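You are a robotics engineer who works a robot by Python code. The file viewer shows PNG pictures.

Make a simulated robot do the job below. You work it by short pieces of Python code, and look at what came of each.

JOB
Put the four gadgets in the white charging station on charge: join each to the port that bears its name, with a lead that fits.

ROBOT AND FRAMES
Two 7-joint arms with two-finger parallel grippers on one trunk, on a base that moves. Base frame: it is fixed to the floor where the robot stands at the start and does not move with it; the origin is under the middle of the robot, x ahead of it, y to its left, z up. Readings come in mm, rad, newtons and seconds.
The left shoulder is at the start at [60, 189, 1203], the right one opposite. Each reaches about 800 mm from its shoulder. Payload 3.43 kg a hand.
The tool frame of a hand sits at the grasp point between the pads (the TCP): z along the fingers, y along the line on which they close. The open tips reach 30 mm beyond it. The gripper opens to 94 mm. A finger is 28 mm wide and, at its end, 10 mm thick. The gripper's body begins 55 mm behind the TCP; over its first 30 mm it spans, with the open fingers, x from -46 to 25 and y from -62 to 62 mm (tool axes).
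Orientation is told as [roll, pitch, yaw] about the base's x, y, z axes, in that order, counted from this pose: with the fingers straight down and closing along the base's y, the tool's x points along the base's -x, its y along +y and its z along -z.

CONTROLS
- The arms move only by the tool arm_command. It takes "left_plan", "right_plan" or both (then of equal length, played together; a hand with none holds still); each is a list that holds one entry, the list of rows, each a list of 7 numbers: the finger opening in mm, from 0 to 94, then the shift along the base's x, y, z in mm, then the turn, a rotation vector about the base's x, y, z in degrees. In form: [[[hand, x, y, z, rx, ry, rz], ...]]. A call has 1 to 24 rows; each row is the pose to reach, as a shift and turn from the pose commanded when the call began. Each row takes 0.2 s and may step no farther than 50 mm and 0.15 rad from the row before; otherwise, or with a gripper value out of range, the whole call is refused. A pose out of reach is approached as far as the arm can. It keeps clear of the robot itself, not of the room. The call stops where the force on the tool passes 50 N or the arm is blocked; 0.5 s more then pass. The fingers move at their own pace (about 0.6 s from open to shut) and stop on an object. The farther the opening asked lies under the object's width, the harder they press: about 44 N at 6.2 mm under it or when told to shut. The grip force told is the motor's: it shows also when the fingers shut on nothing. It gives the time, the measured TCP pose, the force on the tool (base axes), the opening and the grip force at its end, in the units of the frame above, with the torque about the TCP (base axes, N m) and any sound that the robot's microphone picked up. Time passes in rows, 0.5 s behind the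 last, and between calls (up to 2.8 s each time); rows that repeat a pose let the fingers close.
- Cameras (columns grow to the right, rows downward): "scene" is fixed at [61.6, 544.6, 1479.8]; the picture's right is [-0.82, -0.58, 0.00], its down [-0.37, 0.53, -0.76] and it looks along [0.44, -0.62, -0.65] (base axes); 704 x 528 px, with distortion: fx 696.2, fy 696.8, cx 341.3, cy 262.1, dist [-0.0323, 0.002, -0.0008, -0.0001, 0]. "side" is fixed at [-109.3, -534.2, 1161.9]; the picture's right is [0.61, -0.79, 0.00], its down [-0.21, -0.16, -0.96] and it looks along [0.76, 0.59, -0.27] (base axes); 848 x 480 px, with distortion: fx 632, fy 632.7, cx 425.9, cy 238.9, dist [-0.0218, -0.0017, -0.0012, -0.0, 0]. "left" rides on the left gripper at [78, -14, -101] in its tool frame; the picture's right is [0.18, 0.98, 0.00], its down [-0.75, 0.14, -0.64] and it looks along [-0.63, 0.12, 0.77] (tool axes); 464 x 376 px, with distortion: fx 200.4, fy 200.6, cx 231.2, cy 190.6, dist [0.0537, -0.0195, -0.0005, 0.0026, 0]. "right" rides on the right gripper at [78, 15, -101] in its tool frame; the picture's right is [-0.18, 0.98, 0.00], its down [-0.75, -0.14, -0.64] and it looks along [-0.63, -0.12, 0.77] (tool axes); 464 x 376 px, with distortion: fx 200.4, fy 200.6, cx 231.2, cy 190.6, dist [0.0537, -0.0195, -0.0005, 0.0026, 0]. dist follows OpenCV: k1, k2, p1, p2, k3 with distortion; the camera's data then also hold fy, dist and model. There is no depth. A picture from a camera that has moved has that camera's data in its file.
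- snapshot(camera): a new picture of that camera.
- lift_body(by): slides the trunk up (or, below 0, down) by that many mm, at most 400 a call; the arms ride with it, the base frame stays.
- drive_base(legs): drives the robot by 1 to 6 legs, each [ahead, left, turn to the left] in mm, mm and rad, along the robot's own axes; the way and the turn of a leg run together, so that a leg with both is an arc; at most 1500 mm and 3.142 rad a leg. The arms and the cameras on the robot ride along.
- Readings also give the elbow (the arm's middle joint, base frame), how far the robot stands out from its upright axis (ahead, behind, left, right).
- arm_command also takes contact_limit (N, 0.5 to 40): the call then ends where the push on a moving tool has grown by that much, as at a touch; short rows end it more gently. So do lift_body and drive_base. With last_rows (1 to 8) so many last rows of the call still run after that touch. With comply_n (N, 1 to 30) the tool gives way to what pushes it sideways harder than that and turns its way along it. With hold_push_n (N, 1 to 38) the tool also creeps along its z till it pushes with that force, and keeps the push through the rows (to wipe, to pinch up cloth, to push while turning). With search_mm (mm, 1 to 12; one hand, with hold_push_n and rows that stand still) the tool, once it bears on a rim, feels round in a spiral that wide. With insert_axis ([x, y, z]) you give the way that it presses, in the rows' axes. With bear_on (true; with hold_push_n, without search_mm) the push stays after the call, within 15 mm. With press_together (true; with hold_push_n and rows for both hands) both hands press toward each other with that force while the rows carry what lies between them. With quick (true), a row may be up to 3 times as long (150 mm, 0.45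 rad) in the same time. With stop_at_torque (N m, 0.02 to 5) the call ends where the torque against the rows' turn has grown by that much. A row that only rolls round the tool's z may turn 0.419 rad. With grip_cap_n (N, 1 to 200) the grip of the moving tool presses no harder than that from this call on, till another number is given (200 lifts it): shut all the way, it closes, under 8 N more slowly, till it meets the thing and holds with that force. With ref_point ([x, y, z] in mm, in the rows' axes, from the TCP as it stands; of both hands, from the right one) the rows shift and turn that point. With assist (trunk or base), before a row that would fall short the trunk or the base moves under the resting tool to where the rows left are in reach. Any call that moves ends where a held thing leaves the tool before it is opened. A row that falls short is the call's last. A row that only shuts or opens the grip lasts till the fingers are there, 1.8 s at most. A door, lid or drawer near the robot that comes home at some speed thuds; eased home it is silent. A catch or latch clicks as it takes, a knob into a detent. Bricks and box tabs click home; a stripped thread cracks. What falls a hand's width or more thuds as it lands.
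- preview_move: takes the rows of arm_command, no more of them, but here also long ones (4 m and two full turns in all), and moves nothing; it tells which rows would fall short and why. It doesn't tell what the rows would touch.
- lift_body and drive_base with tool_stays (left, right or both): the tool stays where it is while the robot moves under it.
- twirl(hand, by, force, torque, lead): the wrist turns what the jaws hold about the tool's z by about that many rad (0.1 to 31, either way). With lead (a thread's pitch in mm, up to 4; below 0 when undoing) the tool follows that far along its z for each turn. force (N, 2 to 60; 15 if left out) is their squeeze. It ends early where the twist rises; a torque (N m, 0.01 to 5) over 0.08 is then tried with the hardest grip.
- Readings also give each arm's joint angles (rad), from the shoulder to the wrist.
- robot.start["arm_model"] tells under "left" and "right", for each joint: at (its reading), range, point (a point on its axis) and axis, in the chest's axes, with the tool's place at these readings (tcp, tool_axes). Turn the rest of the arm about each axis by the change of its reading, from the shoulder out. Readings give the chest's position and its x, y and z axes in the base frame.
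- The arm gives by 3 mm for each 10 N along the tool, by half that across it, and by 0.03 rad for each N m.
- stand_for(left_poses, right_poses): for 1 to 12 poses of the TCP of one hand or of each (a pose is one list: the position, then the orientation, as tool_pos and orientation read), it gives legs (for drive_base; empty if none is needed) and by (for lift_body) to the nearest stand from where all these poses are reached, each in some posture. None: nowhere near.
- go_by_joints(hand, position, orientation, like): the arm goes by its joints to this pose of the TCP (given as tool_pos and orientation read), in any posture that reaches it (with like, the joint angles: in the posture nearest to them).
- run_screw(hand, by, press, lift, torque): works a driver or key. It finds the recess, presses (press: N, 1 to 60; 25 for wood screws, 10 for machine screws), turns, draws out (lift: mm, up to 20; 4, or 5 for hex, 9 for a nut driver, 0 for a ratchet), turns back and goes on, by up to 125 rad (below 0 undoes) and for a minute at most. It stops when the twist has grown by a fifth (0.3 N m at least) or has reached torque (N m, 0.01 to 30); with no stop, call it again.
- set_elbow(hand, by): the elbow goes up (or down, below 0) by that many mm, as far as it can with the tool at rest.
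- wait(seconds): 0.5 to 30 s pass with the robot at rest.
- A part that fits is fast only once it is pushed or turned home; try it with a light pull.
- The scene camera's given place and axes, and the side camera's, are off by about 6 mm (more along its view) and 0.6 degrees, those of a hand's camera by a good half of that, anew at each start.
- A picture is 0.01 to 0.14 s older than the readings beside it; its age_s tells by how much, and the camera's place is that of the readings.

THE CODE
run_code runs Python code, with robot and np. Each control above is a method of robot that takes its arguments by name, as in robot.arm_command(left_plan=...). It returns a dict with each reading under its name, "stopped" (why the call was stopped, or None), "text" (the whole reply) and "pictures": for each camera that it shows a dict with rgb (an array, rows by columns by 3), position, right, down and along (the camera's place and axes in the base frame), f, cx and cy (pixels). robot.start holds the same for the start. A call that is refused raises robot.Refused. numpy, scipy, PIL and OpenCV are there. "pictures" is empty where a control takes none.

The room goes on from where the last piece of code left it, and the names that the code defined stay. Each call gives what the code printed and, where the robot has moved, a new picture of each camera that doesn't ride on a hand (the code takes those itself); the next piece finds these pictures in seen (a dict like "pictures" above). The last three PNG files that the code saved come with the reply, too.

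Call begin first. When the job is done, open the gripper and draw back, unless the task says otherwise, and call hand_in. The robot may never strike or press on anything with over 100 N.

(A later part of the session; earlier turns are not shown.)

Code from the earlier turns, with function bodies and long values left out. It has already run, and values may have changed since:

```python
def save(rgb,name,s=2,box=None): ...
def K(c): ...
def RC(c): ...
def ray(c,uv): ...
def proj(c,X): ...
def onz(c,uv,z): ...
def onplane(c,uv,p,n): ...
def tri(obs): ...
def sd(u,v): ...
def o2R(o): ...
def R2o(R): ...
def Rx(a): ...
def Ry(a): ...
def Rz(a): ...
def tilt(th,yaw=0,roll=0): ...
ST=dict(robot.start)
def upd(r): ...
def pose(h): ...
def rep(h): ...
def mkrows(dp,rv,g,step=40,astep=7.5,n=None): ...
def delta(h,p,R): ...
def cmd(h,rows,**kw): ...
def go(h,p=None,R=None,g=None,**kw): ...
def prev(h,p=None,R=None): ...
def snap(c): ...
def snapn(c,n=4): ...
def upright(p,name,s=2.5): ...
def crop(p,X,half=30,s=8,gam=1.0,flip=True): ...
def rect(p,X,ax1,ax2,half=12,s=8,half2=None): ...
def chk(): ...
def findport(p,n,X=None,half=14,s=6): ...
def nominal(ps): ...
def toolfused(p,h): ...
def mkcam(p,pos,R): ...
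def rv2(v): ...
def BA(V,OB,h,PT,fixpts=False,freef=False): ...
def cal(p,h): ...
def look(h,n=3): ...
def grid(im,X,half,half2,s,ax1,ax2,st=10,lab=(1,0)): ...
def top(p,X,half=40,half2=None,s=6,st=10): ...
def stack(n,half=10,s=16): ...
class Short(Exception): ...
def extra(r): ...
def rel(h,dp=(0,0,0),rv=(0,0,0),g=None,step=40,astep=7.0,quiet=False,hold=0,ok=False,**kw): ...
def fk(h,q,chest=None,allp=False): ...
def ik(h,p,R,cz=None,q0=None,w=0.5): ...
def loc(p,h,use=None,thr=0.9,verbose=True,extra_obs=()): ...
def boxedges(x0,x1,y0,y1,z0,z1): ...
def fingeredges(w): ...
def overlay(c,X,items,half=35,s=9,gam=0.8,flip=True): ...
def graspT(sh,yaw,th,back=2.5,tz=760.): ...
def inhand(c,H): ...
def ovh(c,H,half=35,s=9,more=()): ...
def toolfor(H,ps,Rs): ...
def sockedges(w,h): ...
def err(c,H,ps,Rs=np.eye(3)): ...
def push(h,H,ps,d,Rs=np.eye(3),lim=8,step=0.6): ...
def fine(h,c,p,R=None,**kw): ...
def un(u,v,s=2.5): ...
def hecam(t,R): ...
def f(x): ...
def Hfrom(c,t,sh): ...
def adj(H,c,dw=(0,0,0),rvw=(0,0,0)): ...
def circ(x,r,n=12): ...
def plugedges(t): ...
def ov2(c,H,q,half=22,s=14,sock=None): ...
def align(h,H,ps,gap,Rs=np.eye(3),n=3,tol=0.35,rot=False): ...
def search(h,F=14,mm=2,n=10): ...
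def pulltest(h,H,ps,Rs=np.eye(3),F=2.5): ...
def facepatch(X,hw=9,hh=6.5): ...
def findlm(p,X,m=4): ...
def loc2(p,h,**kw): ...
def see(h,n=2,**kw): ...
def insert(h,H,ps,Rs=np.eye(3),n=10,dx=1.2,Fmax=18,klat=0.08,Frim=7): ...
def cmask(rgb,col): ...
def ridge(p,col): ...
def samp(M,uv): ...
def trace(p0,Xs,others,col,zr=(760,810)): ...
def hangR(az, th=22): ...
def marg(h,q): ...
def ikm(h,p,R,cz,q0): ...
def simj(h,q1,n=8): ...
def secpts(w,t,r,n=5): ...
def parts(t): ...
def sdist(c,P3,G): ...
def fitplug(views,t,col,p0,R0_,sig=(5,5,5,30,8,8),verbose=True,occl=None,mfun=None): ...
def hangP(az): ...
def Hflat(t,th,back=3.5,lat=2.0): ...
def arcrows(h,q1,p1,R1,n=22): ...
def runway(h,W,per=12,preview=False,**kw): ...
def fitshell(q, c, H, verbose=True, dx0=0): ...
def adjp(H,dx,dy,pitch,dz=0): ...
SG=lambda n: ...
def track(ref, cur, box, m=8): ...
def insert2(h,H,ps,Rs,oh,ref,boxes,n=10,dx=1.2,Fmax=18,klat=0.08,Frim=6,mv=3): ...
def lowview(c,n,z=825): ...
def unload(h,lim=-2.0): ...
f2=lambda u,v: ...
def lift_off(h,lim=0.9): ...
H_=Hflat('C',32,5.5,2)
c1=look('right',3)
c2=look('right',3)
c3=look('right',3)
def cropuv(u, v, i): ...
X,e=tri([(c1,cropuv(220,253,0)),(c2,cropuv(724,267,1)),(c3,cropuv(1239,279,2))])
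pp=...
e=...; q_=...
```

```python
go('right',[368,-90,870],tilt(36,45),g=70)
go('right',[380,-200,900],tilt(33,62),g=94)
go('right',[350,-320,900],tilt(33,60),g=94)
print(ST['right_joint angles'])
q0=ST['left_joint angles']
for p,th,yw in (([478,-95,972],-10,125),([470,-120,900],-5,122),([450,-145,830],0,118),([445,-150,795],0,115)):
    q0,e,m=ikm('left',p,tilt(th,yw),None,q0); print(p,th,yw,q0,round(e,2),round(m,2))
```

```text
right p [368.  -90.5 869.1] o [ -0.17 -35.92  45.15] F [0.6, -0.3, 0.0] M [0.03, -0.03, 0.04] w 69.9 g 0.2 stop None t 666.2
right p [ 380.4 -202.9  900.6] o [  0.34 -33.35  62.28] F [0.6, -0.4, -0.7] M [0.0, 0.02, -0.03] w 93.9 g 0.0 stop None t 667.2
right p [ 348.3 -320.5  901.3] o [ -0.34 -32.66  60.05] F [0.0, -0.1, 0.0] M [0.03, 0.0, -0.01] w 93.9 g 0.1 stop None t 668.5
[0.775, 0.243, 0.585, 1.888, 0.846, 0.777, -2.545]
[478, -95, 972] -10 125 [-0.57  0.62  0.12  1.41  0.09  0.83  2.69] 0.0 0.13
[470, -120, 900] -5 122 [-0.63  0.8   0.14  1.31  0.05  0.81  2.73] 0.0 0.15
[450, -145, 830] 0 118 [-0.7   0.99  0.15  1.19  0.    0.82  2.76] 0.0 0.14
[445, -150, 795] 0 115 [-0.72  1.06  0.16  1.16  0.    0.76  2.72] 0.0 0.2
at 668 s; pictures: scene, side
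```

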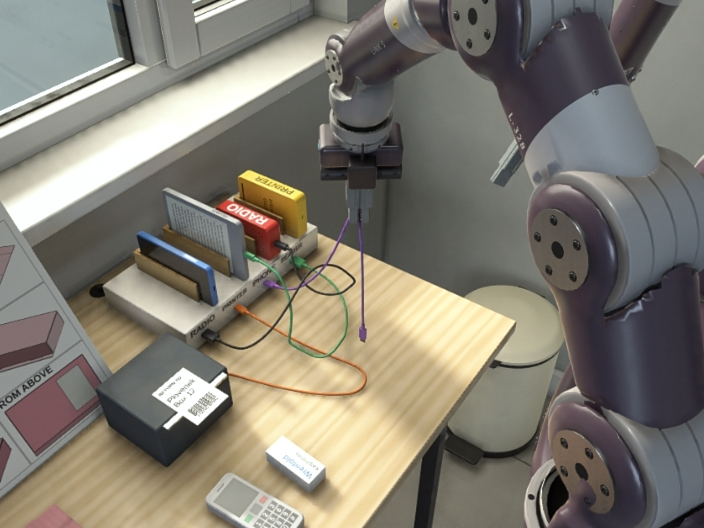

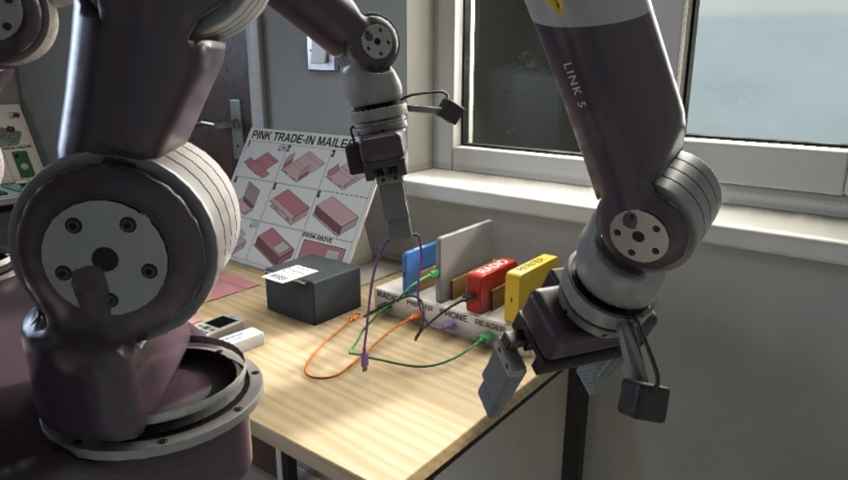

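```python
go('left',[470,-80,972],tilt(-10,125),step=10,contact_limit=2.5)
go('left',[455,-85,945],step=10,contact_limit=2.5)
go('left',[452,-115,895],tilt(-3,122),step=10,contact_limit=2.5)
s=snapn('scene',3); save(s['rgb'],'a.png',4,(200,200,500,420))
c=look('right',2); upright(c,'b.png',2.5)
```

```text
left p [468.1 -78.7 970.6] o [  0.    10.37 125.19] F [-1.0, -0.6, -1.0] M [0.05, -0.02, -0.02] w 3.3 g 9.2 stop None t 670.3
left p [455.3 -86.7 946.8] o [  0.06  10.2  125.08] F [-0.1, -0.1, -0.1] M [0.01, 0.01, 0.01] w 3.3 g 8.7 stop None t 672.1
left p [ 450.8 -112.3  894.1] o [ -0.11   3.21 122.44] F [-0.4, -0.5, 0.4] M [-0.02, 0.03, 0.0] w 3.3 g 9.7 stop None t 675.3
at 675 s; pictures: scene, side, a.png, b.png
```

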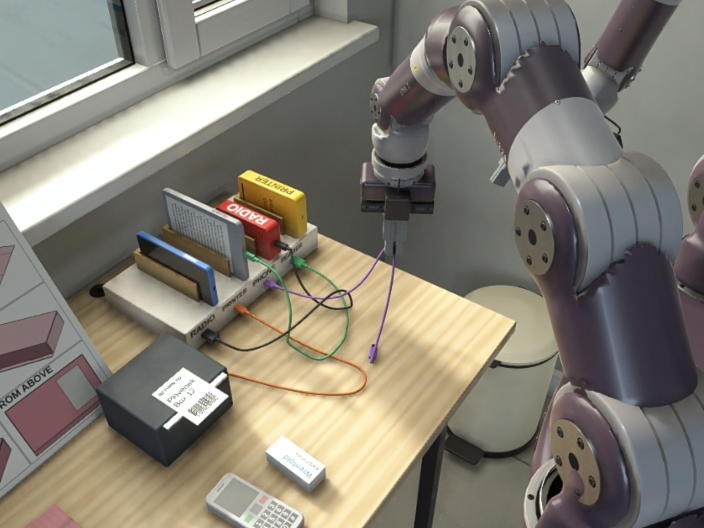

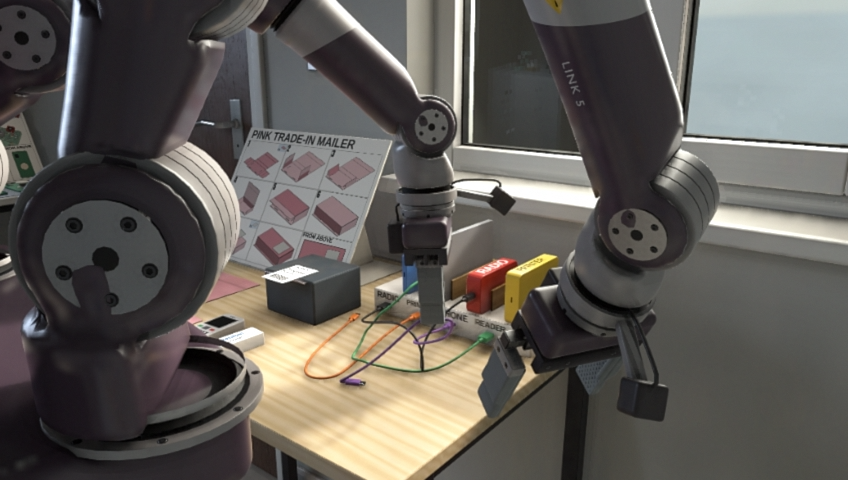

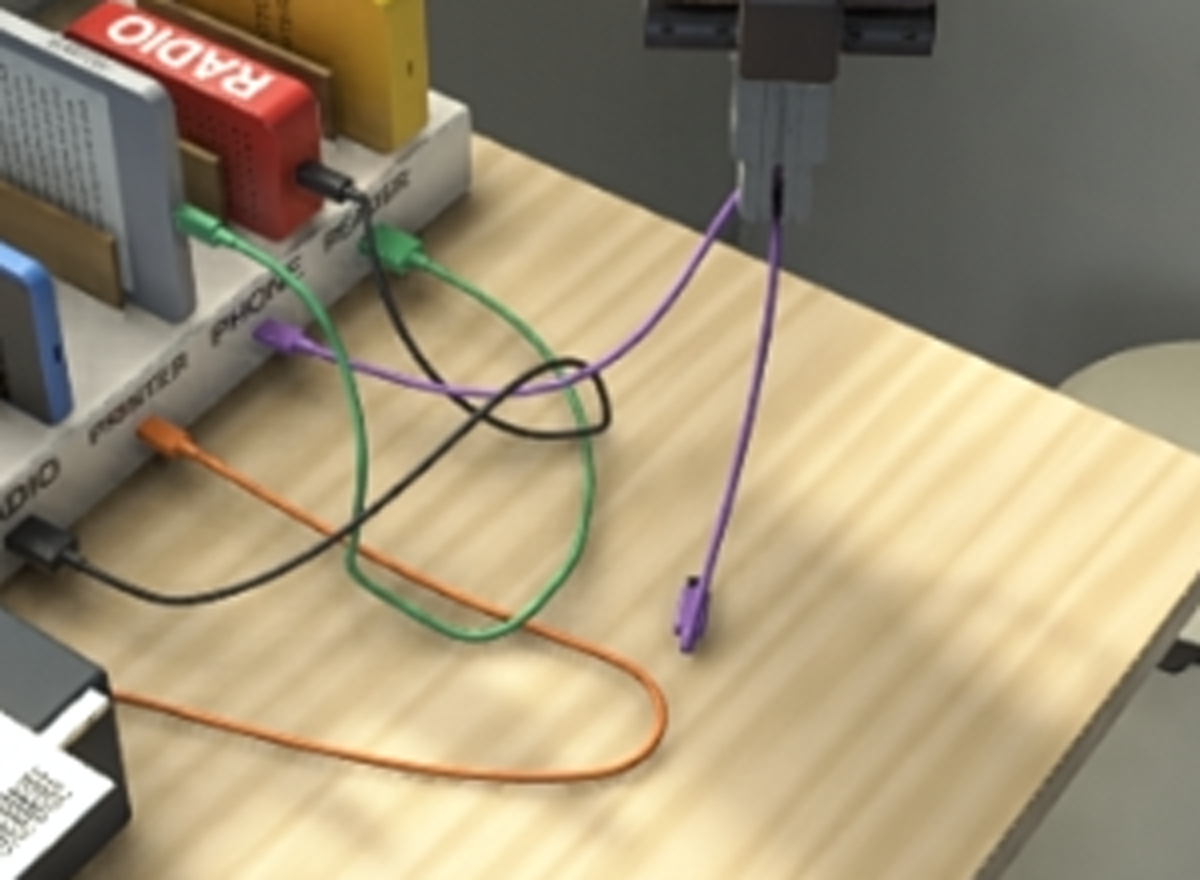

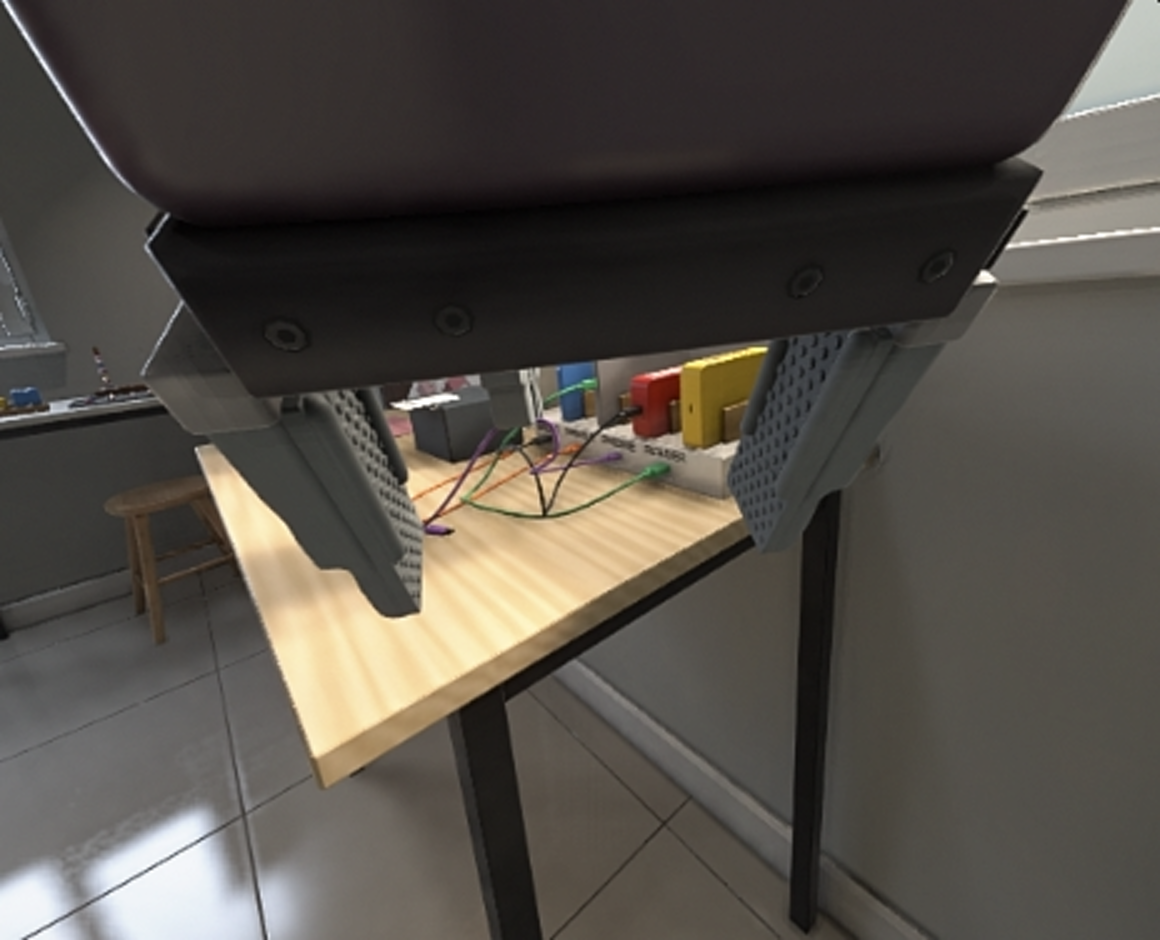

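```python
go('left',[445,-145,845],tilt(0,115),step=10,contact_limit=2.5)
go('left',[440,-152,797],tilt(0,110),step=10,contact_limit=2.5)
rel('left',g=20,hold=3)
rel('left',[0,0,45],step=10)
s=snapn('scene',3); save(s['rgb'],'a.png',4,(200,200,500,420))
go('left',[420,-70,880],tilt(0,40),g=50)
go('left',[420,-60,865],tilt(0,-65),g=60)
q=see('left',3); upright(q,'b.png',2.5)
save(top(q,np.array([430,-70,763.]),110,110,4.5,20),'c.png',1)
```

```text
left p [ 444.6 -144.1  845.5] o [  0.34  -0.11 115.05] F [1.3, 1.1, -0.4] M [0.0, -0.02, 0.03] w 3.5 g 9.6 stop None t 678.0
left p [ 441.  -152.4  796.7] o [ -0.17  -0.34 109.84] F [-0.8, 0.7, -0.4] M [0.04, 0.02, 0.03] w 3.3 g 9.1 stop None t 680.5
left p [ 441.3 -152.5  796.7] o [ -0.17  -0.34 109.84] F [-0.3, -0.8, 0.4] M [0.04, -0.02, -0.02] w 20.1 g 0.0 stop None t 681.6
left p [ 439.3 -153.3  842.9] o [ -0.17  -0.34 109.84] F [0.1, 0.0, -0.2] M [0.04, -0.01, 0.03] w 20.1 g 0.1 stop None t 683.0
left p [422.8 -68.7 879.1] o [ 0.06  0.06 39.88] F [0.1, 1.1, -0.4] M [0.0, -0.01, 0.0] w 50.0 g 0.1 stop None t 685.5
left p [419.6 -60.8 866.1] o [ -0.11   0.29 -64.86] F [-0.2, 0.5, -0.2] M [-0.05, 0.01, 0.0] w 60.3 g 0.1 stop None t 688.9
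loc left tool [419.69 -60.58 865.78] [ -0.07   0.2  -64.98] corr [ 0.16 -0.19  0.28 -0.01 -0.08 -0.05] {'t8': 0.0}
at 689 s; pictures: scene, side, a.png, b.png, c.png
```

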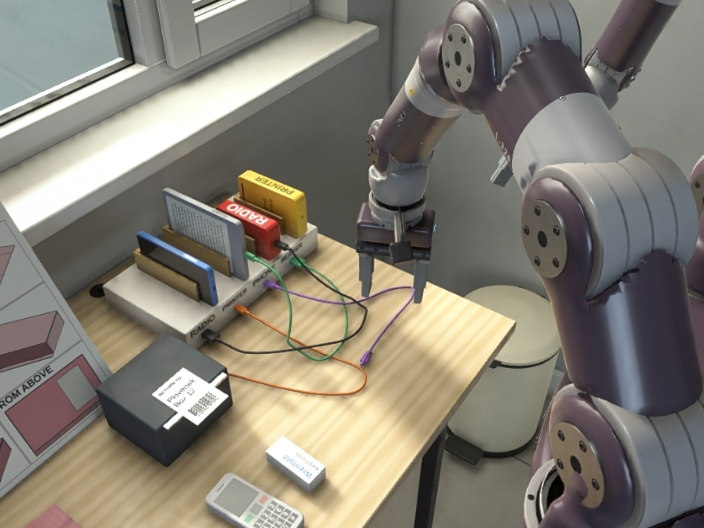

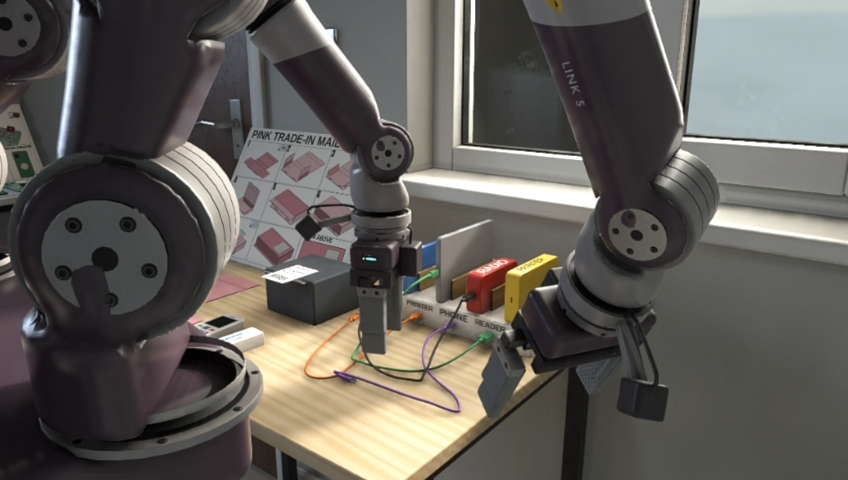

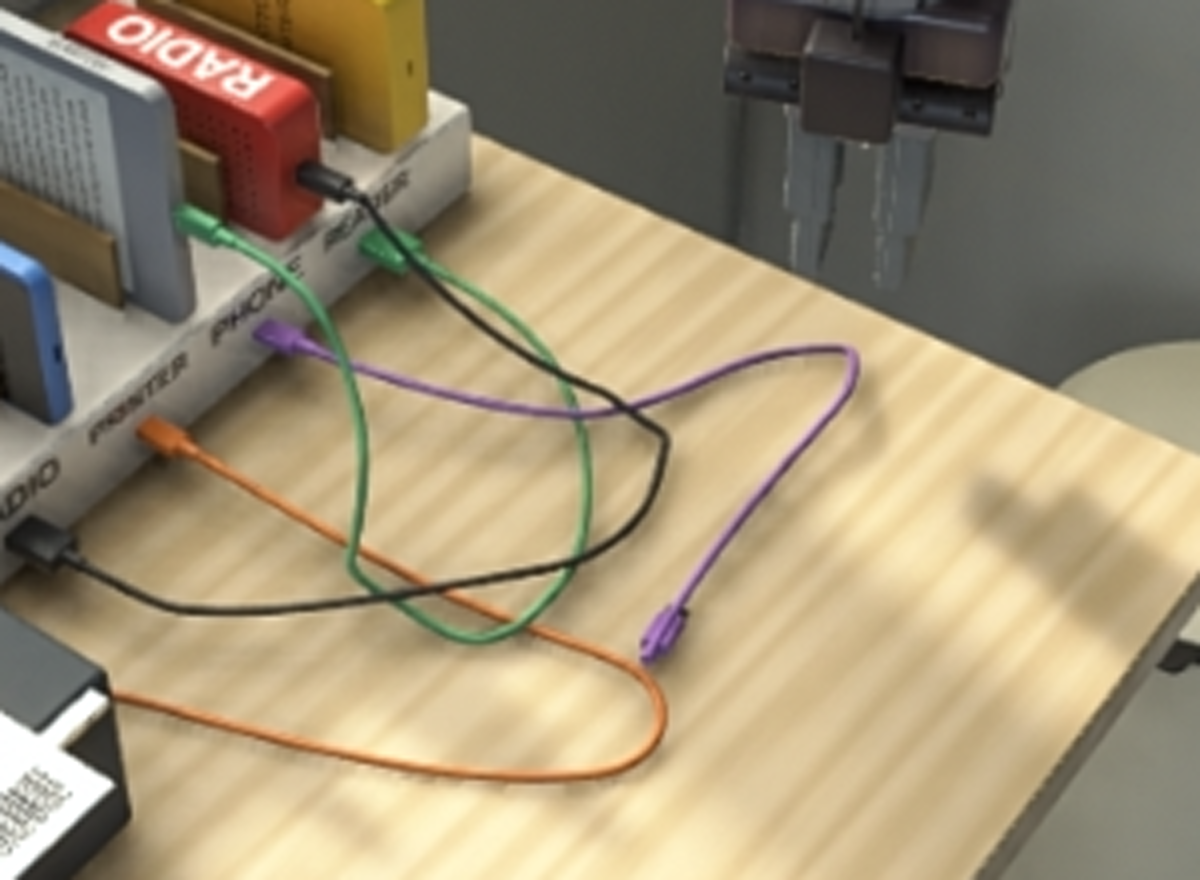

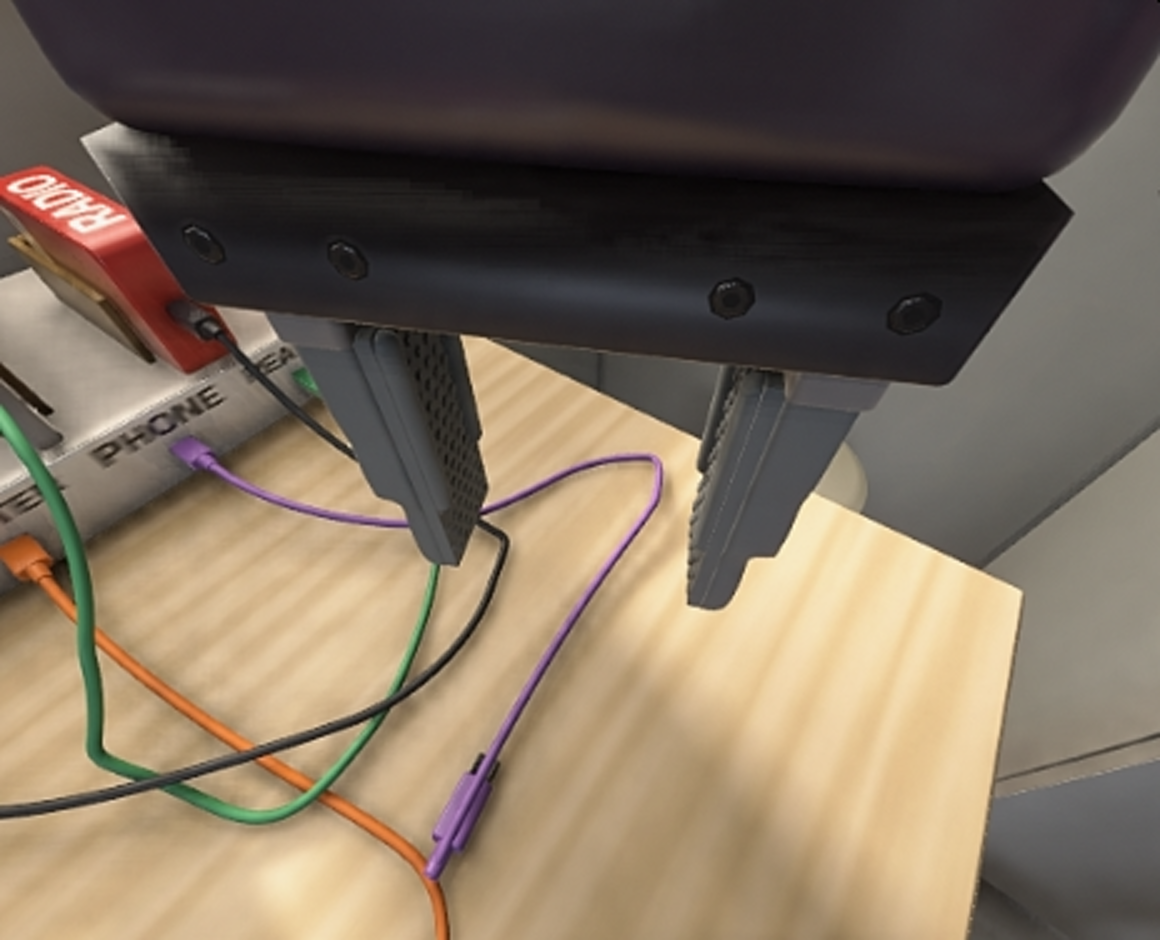

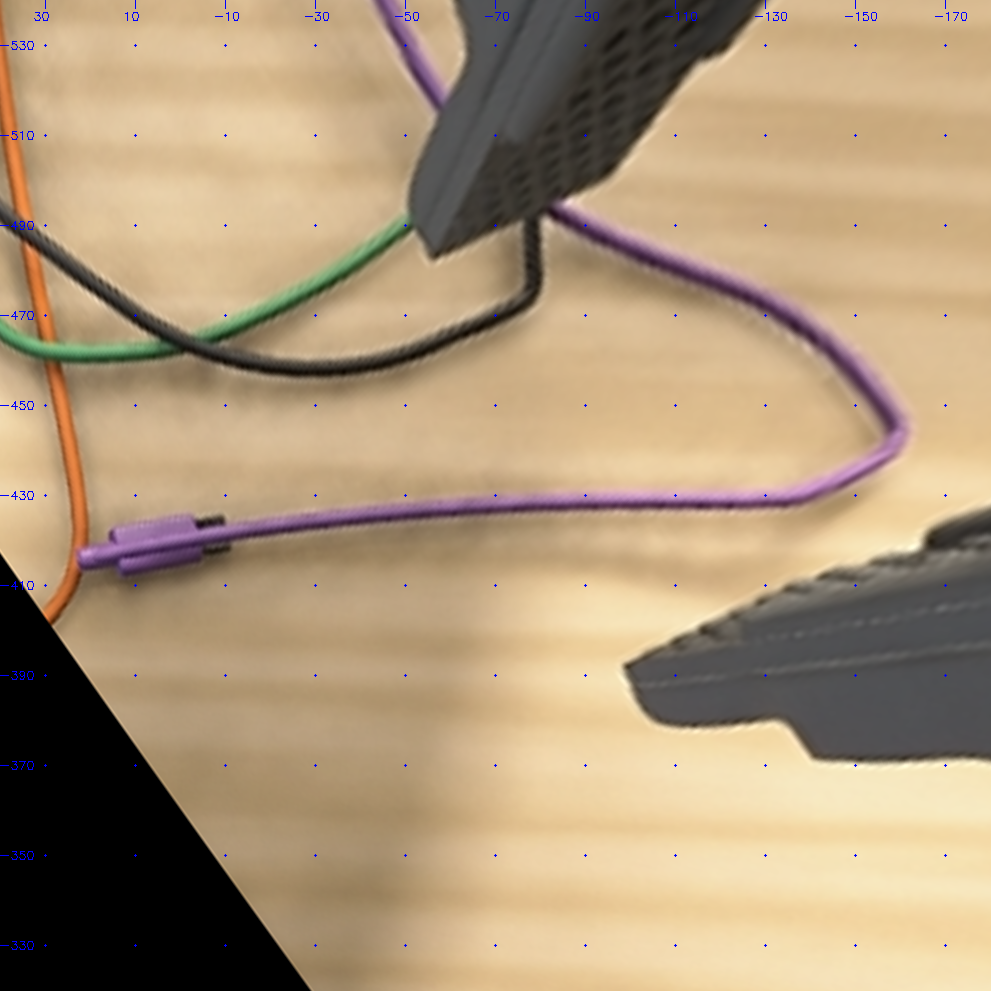

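```python
go('left',[427,-62,815],tilt(0,-87),g=20,step=20)
go('left',[427,-62,798],step=5,contact_limit=2.5)
q=see('left',2); upright(q,'a.png',2)
rel('left',[0,0,-10],step=1,contact_limit=2,ok=True)
rel('left',[0,0,1.2],step=1,hold=2)
rel('left',g=0,hold=4)
q=see('left',2); upright(q,'b.png',2)
```

```text
left p [428.1 -60.8 814.2] o [ -0.06  -0.11 -87.09] F [0.4, -0.2, 0.6] M [0.0, 0.0, -0.02] w 20.3 g 0.0 stop None t 690.1
left p [425.3 -63.8 799. ] o [  0.11  -0.11 -86.86] F [-0.1, 1.4, -0.4] M [-0.03, 0.04, -0.01] w 20.3 g 0.0 stop None t 691.4
loc left tool [425.48 -63.15 798.71] [  0.1   -0.08 -86.95] corr [0. 0. 0. 0. 0. 0.] {}
left p [425.6 -64.3 788.8] o [  0.11  -0.11 -86.86] F [0.4, -0.2, -0.6] M [-0.04, 0.02, -0.03] w 20.3 g 0.0 stop stopped in row 10 (left hand): the force on the tool changed by as much as was asked; the commanded pose now lies on the row's line, as far along as the tool got t 694.0
  >> ["stopped in row 10 (left hand): the force on the tool changed by as much as was asked; the commanded pose now lies on the row's line, as far along as the tool got"]
left p [425.3 -66.  792.4] o [  0.11  -0.11 -86.86] F [0.1, 0.0, 0.1] M [0.03, -0.02, -0.02] w 20.3 g 0.1 stop None t 694.8
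left p [425.6 -66.  792.6] o [ -0.11  -0.06 -87.15] F [0.0, -0.1, -0.6] M [-0.03, 0.0, -0.04] w 1.9 g 43.6 stop None t 696.2
loc left tool [425.99 -65.7  792.26] [ -0.03  -0.04 -87.11] corr [0. 0. 0. 0. 0. 0.] {}
at 696 s; pictures: scene, side, a.png, b.png
```

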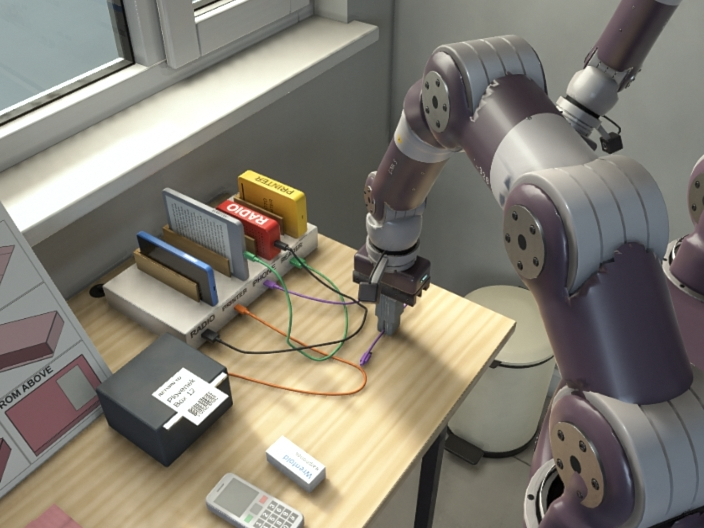

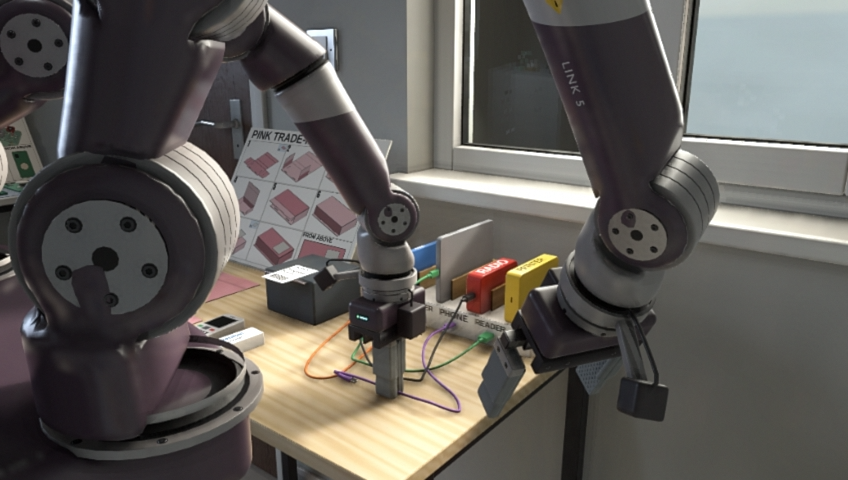

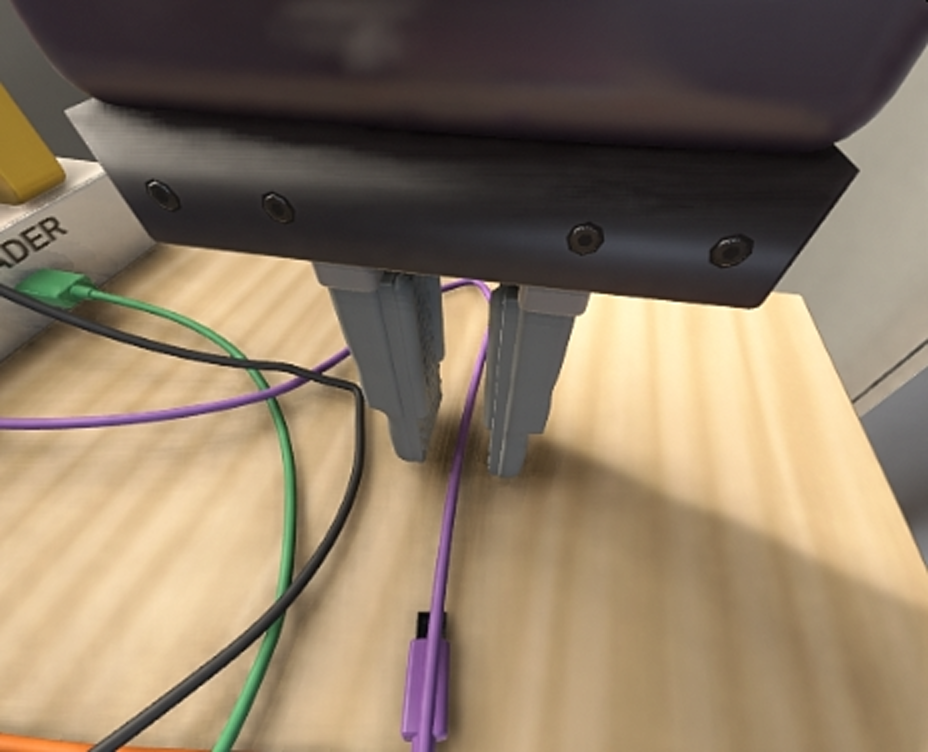

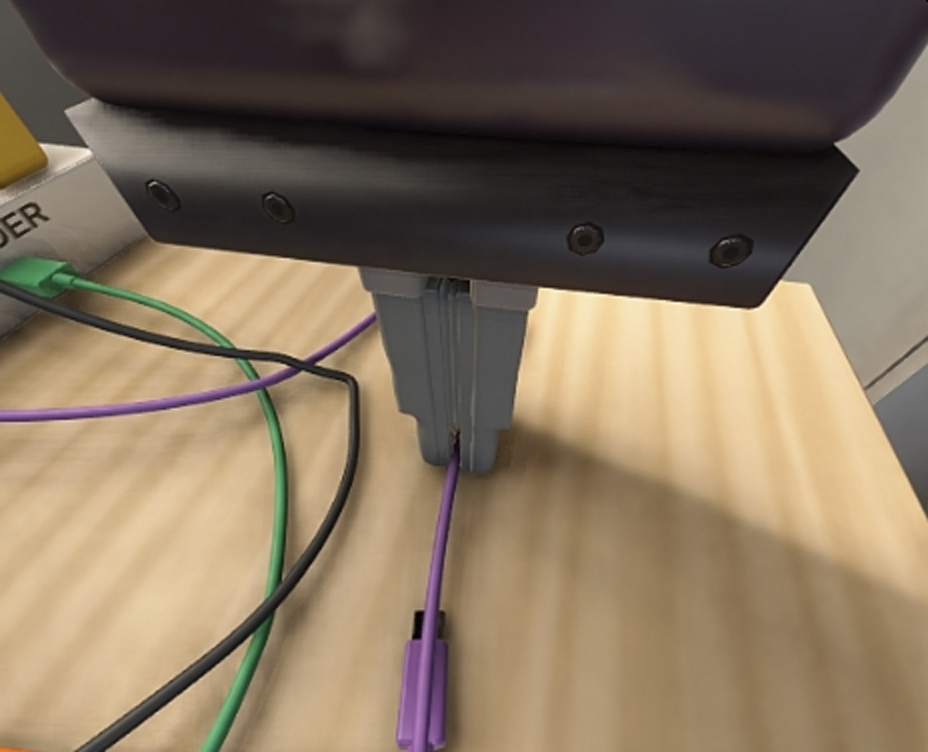

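```python
rel('left',[0,10,40],step=10,contact_limit=2.5)
rel('left',[15,0,60],step=12,contact_limit=2.5)
q=see('left',2); upright(q,'a.png',2)
go('left',[470,-55,945],tilt(8,-65),step=12,contact_limit=2.5)
go('left',[520,-62,958],tilt(10,-48),step=12,contact_limit=2.5)
robot.wait(seconds=2)
q=see('left',2); upright(q,'b.png',2)
s=snapn('scene',3); save(s['rgb'],'c.png',4,(200,180,500,420))
```

```text
left p [425.9 -53.9 830.8] o [ -0.11  -0.06 -87.15] F [0.1, -0.5, 0.3] M [-0.01, 0.02, 0.01] w 1.9 g 43.8 stop None t 698.4
left p [438.8 -53.4 892.8] o [ -0.11  -0.06 -87.15] F [-0.2, 0.0, -0.3] M [0.01, 0.02, -0.03] w 1.9 g 44.1 stop None t 701.6
loc left tool [439.3  -53.74 892.2 ] [  0.15   0.01 -87.28] corr [ 0.18  0.04 -0.51  0.07 -0.15 -0.03] {'printer': 0.07, 't8': 0.04, 't10': 0.12, 't11': 0.06}
left p [471.8 -55.9 946.2] o [  0.23  -7.96 -65.09] F [-0.1, -0.9, 0.7] M [-0.01, 0.0, -0.01] w 1.9 g 44.2 stop None t 704.8
left p [520.5 -62.  956.5] o [  0.    -9.97 -47.9 ] F [0.8, -0.2, 0.2] M [0.02, -0.01, 0.0] w 1.9 g 44.2 stop None t 707.4
loc left tool [520.94 -61.85 956.29] [  0.08 -10.06 -47.98] corr [ 0.57  0.24 -0.11  0.01 -0.13 -0.08] {'phone': 0.07, 't2': 0.02, 't4': 0.16, 't10': 0.08}
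at 710 s; pictures: scene, side, a.png, b.png, c.png
```

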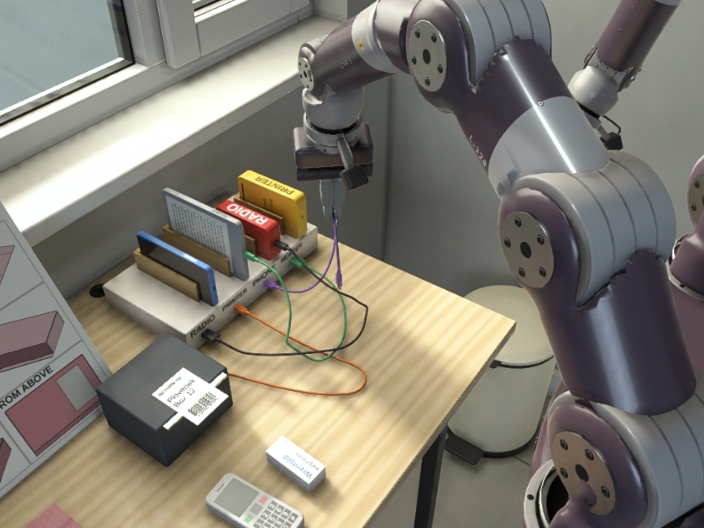

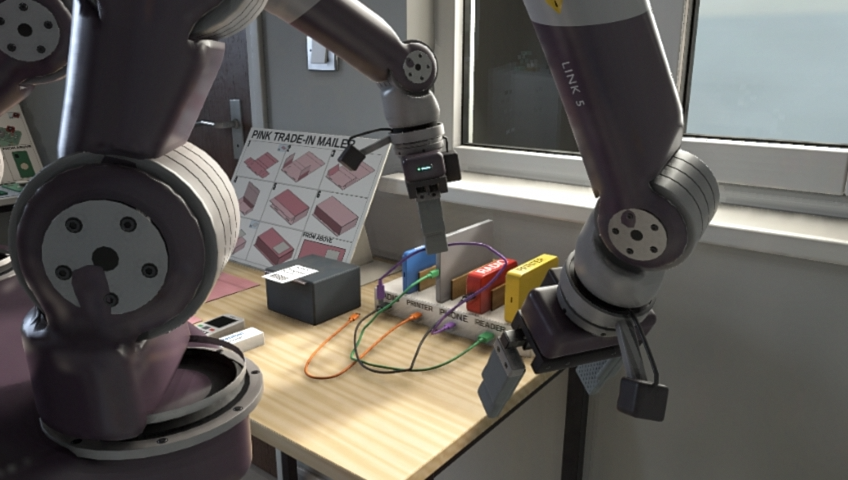

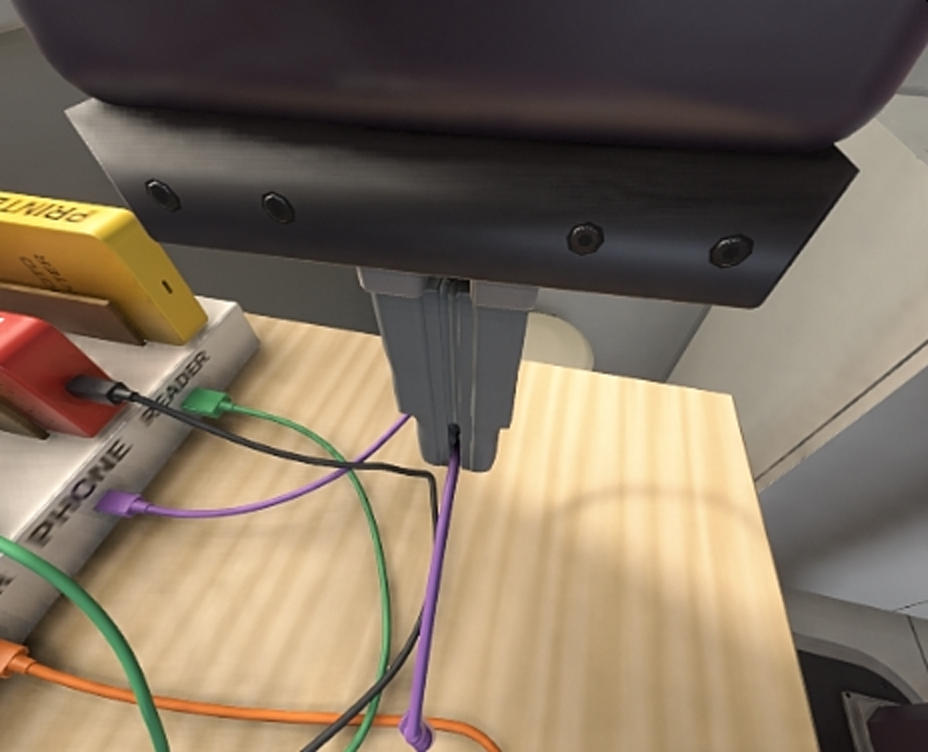

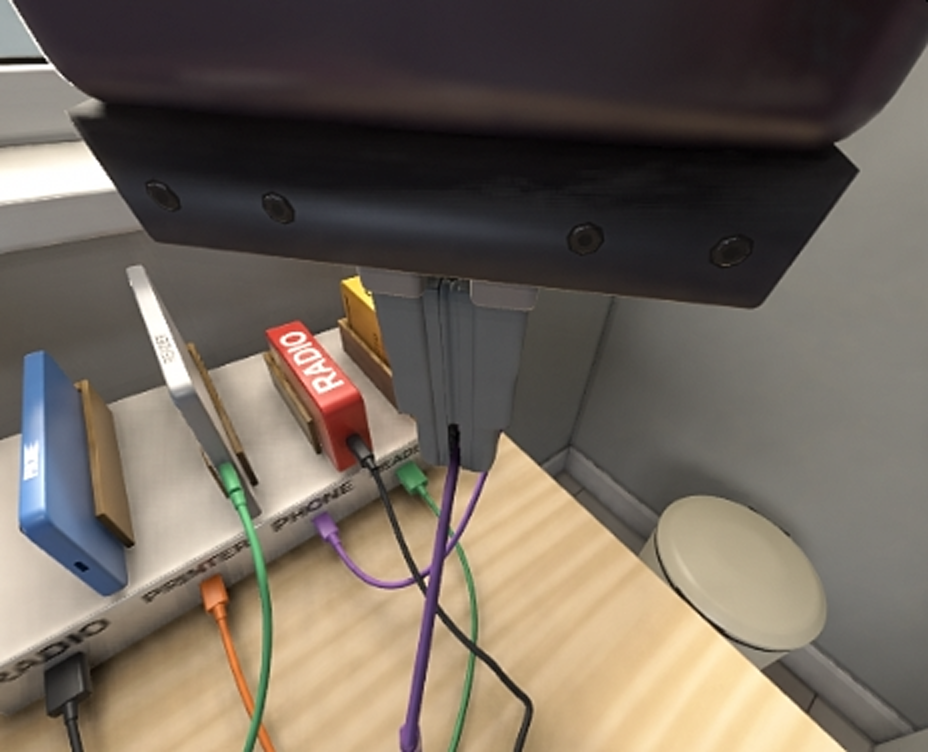

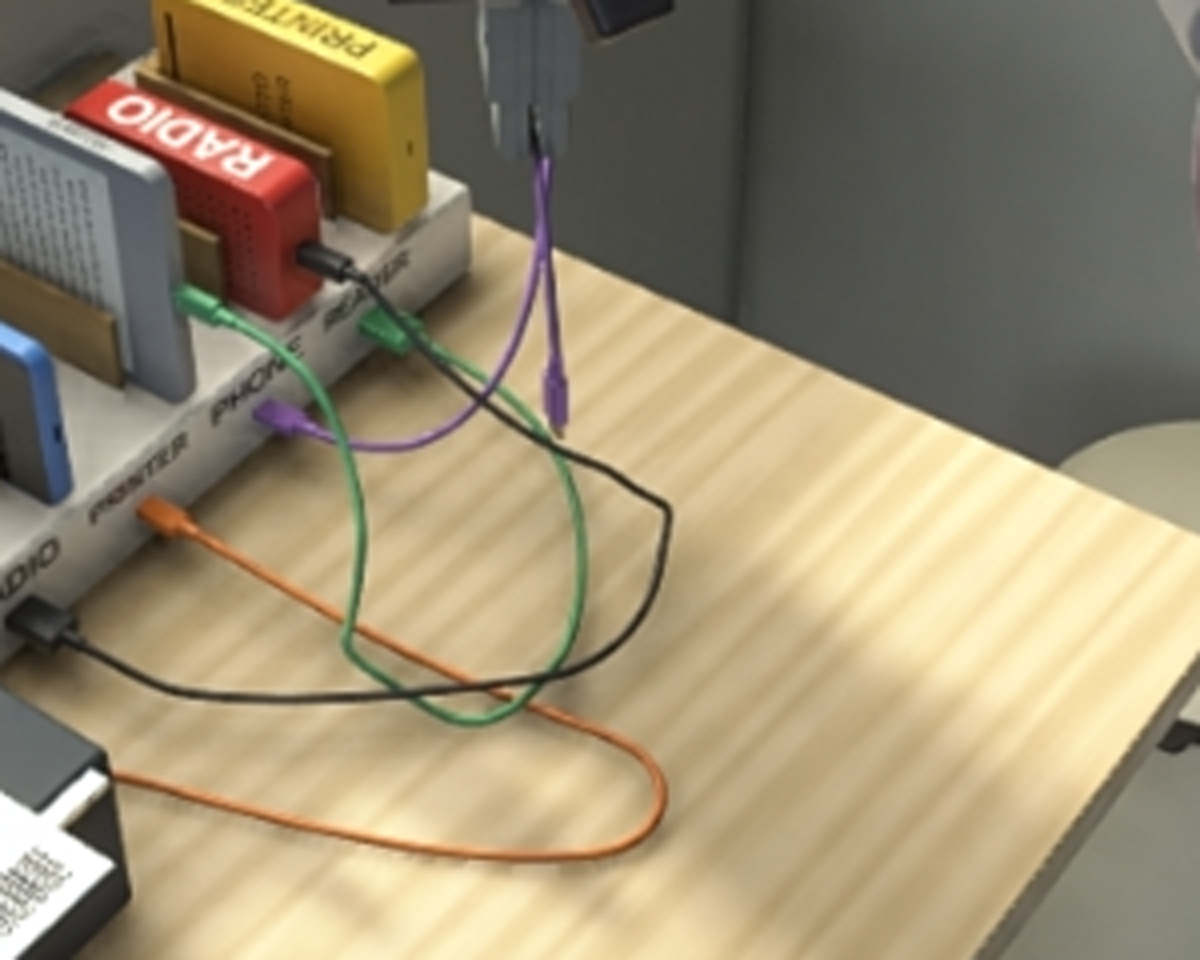

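```python
go('left',[545,-40,962],tilt(0,-8),step=10,contact_limit=2.5)
q_,e,m=ikm('right',[385,-135,900],hangR(50,32),None,[0.17,0.12,1.17,1.73,2.2,0.93,0.12]); print(q_,e,m)
simj('right',q_); print(ST['left_joint angles'])
```

```text
left p [531.9 -48.3 956.4] o [ -0.57  -5.27 -26.76] F [0.7, 0.1, 0.0] M [0.01, -0.03, -0.01] w 1.9 g 43.6 stop None t 710.9
  >> ['left hand out of reach, approached as far as the arm can: row 4 (row 4: joint 6 at its end (1 is at the shoulder); short by 6.0 mm and 0.105 rad)']
Traceback (most recent call last):
  File "code136", line 2, in <module>
    go('left',[545,-40,962],tilt(0,-8),step=10,contact_limit=2.5)
    ~~^^^^^^^^^^^^^^^^^^^^^^^^^^^^^^^^^^^^^^^^^^^^^^^^^^^^^^^^^^^
  File "code3", line 42, in go
    dp,rv=delta(h,p,R); return rel(h,dp,rv,g,**kw)
                               ~~~^^^^^^^^^^^^^^^^
  File "code19", line 17, in rel
    if bad and not ok: raise Short(str(r['stopped'])+str(ex))
                       ^^^^^^^^^^^^^^^^^^^^^^^^^^^^^^^^^^^^^^
Short: None['left hand out of reach, approached as far as the arm can: row 4 (row 4: joint 6 at its end (1 is at the shoulder); short by 6.0 mm and 0.105 rad)']
at 711 s; pictures: scene, side
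```

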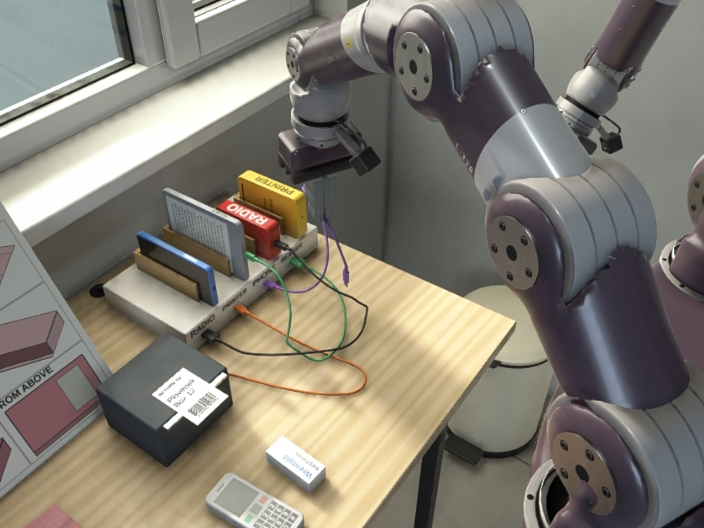

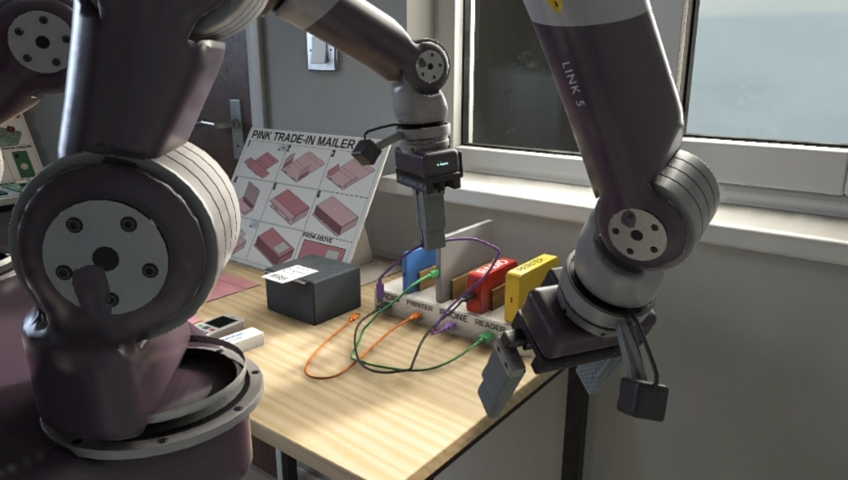

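```python
go('left',[532,-40,962],tilt(12,-15),step=10,contact_limit=2.5)
q_,e,m=ikm('right',[385,-135,900],hangR(50,32),None,[0.17,0.12,1.17,1.73,2.2,0.93,0.12]); print(q_,e,m)
simj('right',q_); print(ST['left_joint angles'])
```

```text
left p [531.3 -39.8 962.4] o [ -0.17 -12.15 -15.07] F [0.5, -0.2, -0.2] M [0.02, 0.0, -0.01] w 1.9 g 44.2 stop None t 712.0
[ 0.35 -0.08  1.19  1.86  1.81  0.96  0.2 ] 0.0008669040751906326 1.6653345369377348e-15
  tip [ 354.47 -307.17  876.91] cam [ 279.35 -435.29  942.22]
  tip [ 365.92 -275.81  878.7 ] cam [ 260.72 -384.75  936.93]
  tip [ 375.62 -246.2   880.74] cam [ 250.04 -329.12  941.4 ]
  tip [ 383.65 -218.55  882.77] cam [ 249.6  -274.48  955.08]
  tip [ 390.1  -193.08  884.51] cam [ 259.91 -226.73  975.3 ]
  tip [ 395.03 -169.92  885.73] cam [ 279.57 -190.57  997.83]
  tip [ 398.52 -149.22  886.19] cam [ 305.51 -168.69 1017.69]
  tip [ 400.61 -131.05  885.7 ] cam [ 333.4  -161.4  1030.22]
  tip [ 401.35 -115.51  884.1 ] cam [ 358.42 -166.68 1031.97]
[-0.466, 0.651, 0.143, 1.358, -0.054, 0.782, 0.237]
at 712 s; pictures: scene, side
```

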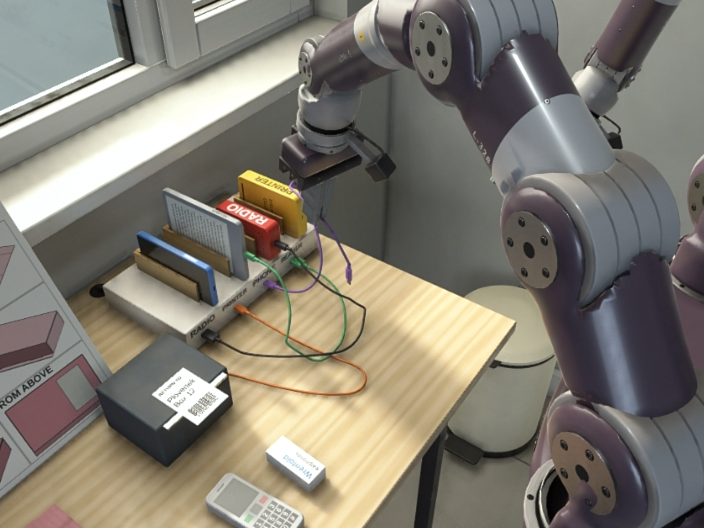

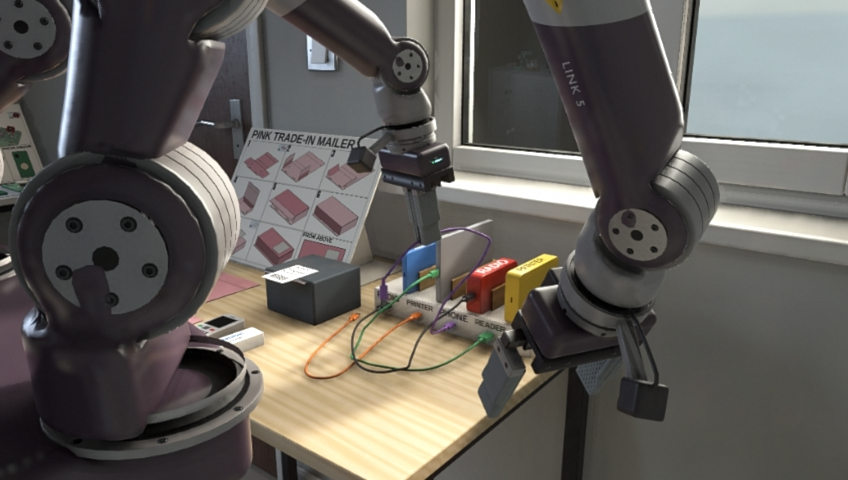

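```python
q_,e,m=ikm('right',[405,-130,905],hangR(44,34),None,[0.17,0.12,1.17,1.73,2.2,0.93,0.12]); print(q_,e,m)
r=robot.go_by_joints(hand='right',position=[405,-130,905],orientation=list(map(float,R2o(hangR(44,34)))),like=list(map(float,q_))); upd(r); print(extra(r)); rep('right')
rel('right',g=26,hold=2)
c1=see('right',3)
go('right',[460,-125,880],hangR(54,34)); c2=see('right',3)
go('right',[400,-70,880],hangR(33,34)); c3=see('right',3)
save(np.hstack([c['rgb'][20:190,130:300] for c in (c1,c2,c3)]),'a.png',3)
```

```text
[ 0.25 -0.07  1.12  1.9   1.99  0.88  0.22] 0.00040553847326072634 0.07571736590728617
[]
right p [ 405.8 -130.2  905.5] o [  -0.34   56.04 -136.19] F [0.6, 0.1, -0.3] M [-0.01, -0.05, 0.0] w 93.9 g 0.0 stop None t 715.5
right p [ 404.3 -130.6  904.3] o [  -0.52   55.98 -136.36] F [0.2, 0.5, -1.2] M [0.0, -0.01, 0.0] w 25.5 g 0.1 stop None t 716.9
loc right tool [ 405.52 -131.01  905.9 ] [   0.18   56.3  -135.87] corr [ 0.98 -0.21  1.4  -0.01 -0.52 -0.06] {'printer': 0.01}
right p [ 459.3 -127.2  882. ] o [   0.46   56.15 -125.54] F [-0.5, -0.1, 0.6] M [-0.01, -0.02, 0.02] w 25.5 g 0.1 stop None t 717.8
loc right tool [ 461.03 -125.9   882.87] [   0.67   55.99 -125.55] corr [ 1.74  1.06  1.48 -0.15  0.06 -0.19] {'printer': 0.07, 't5': 0.07, 't9': 0.02, 't10': 0.11, 't11': 0.1}
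right p [400.9 -65.3 878.6] o [   0.34   56.09 -147.02] F [-0.3, -0.6, 0.7] M [-0.01, 0.01, -0.01] w 25.5 g 0.1 stop None t 719.4
loc right tool [403.39 -66.71 879.82] [   0.61   56.11 -146.85] corr [ 1.72 -0.35  0.19 -0.11 -0.17 -0.1 ] {'t0': 0.06, 't1': 0.06, 't2': 0.01, 't5': 0.07, 't6': 0.07, 't9': 0.09, 't10': 0.11, 't11': 0.06}
at 719 s; pictures: scene, side, a.png
```

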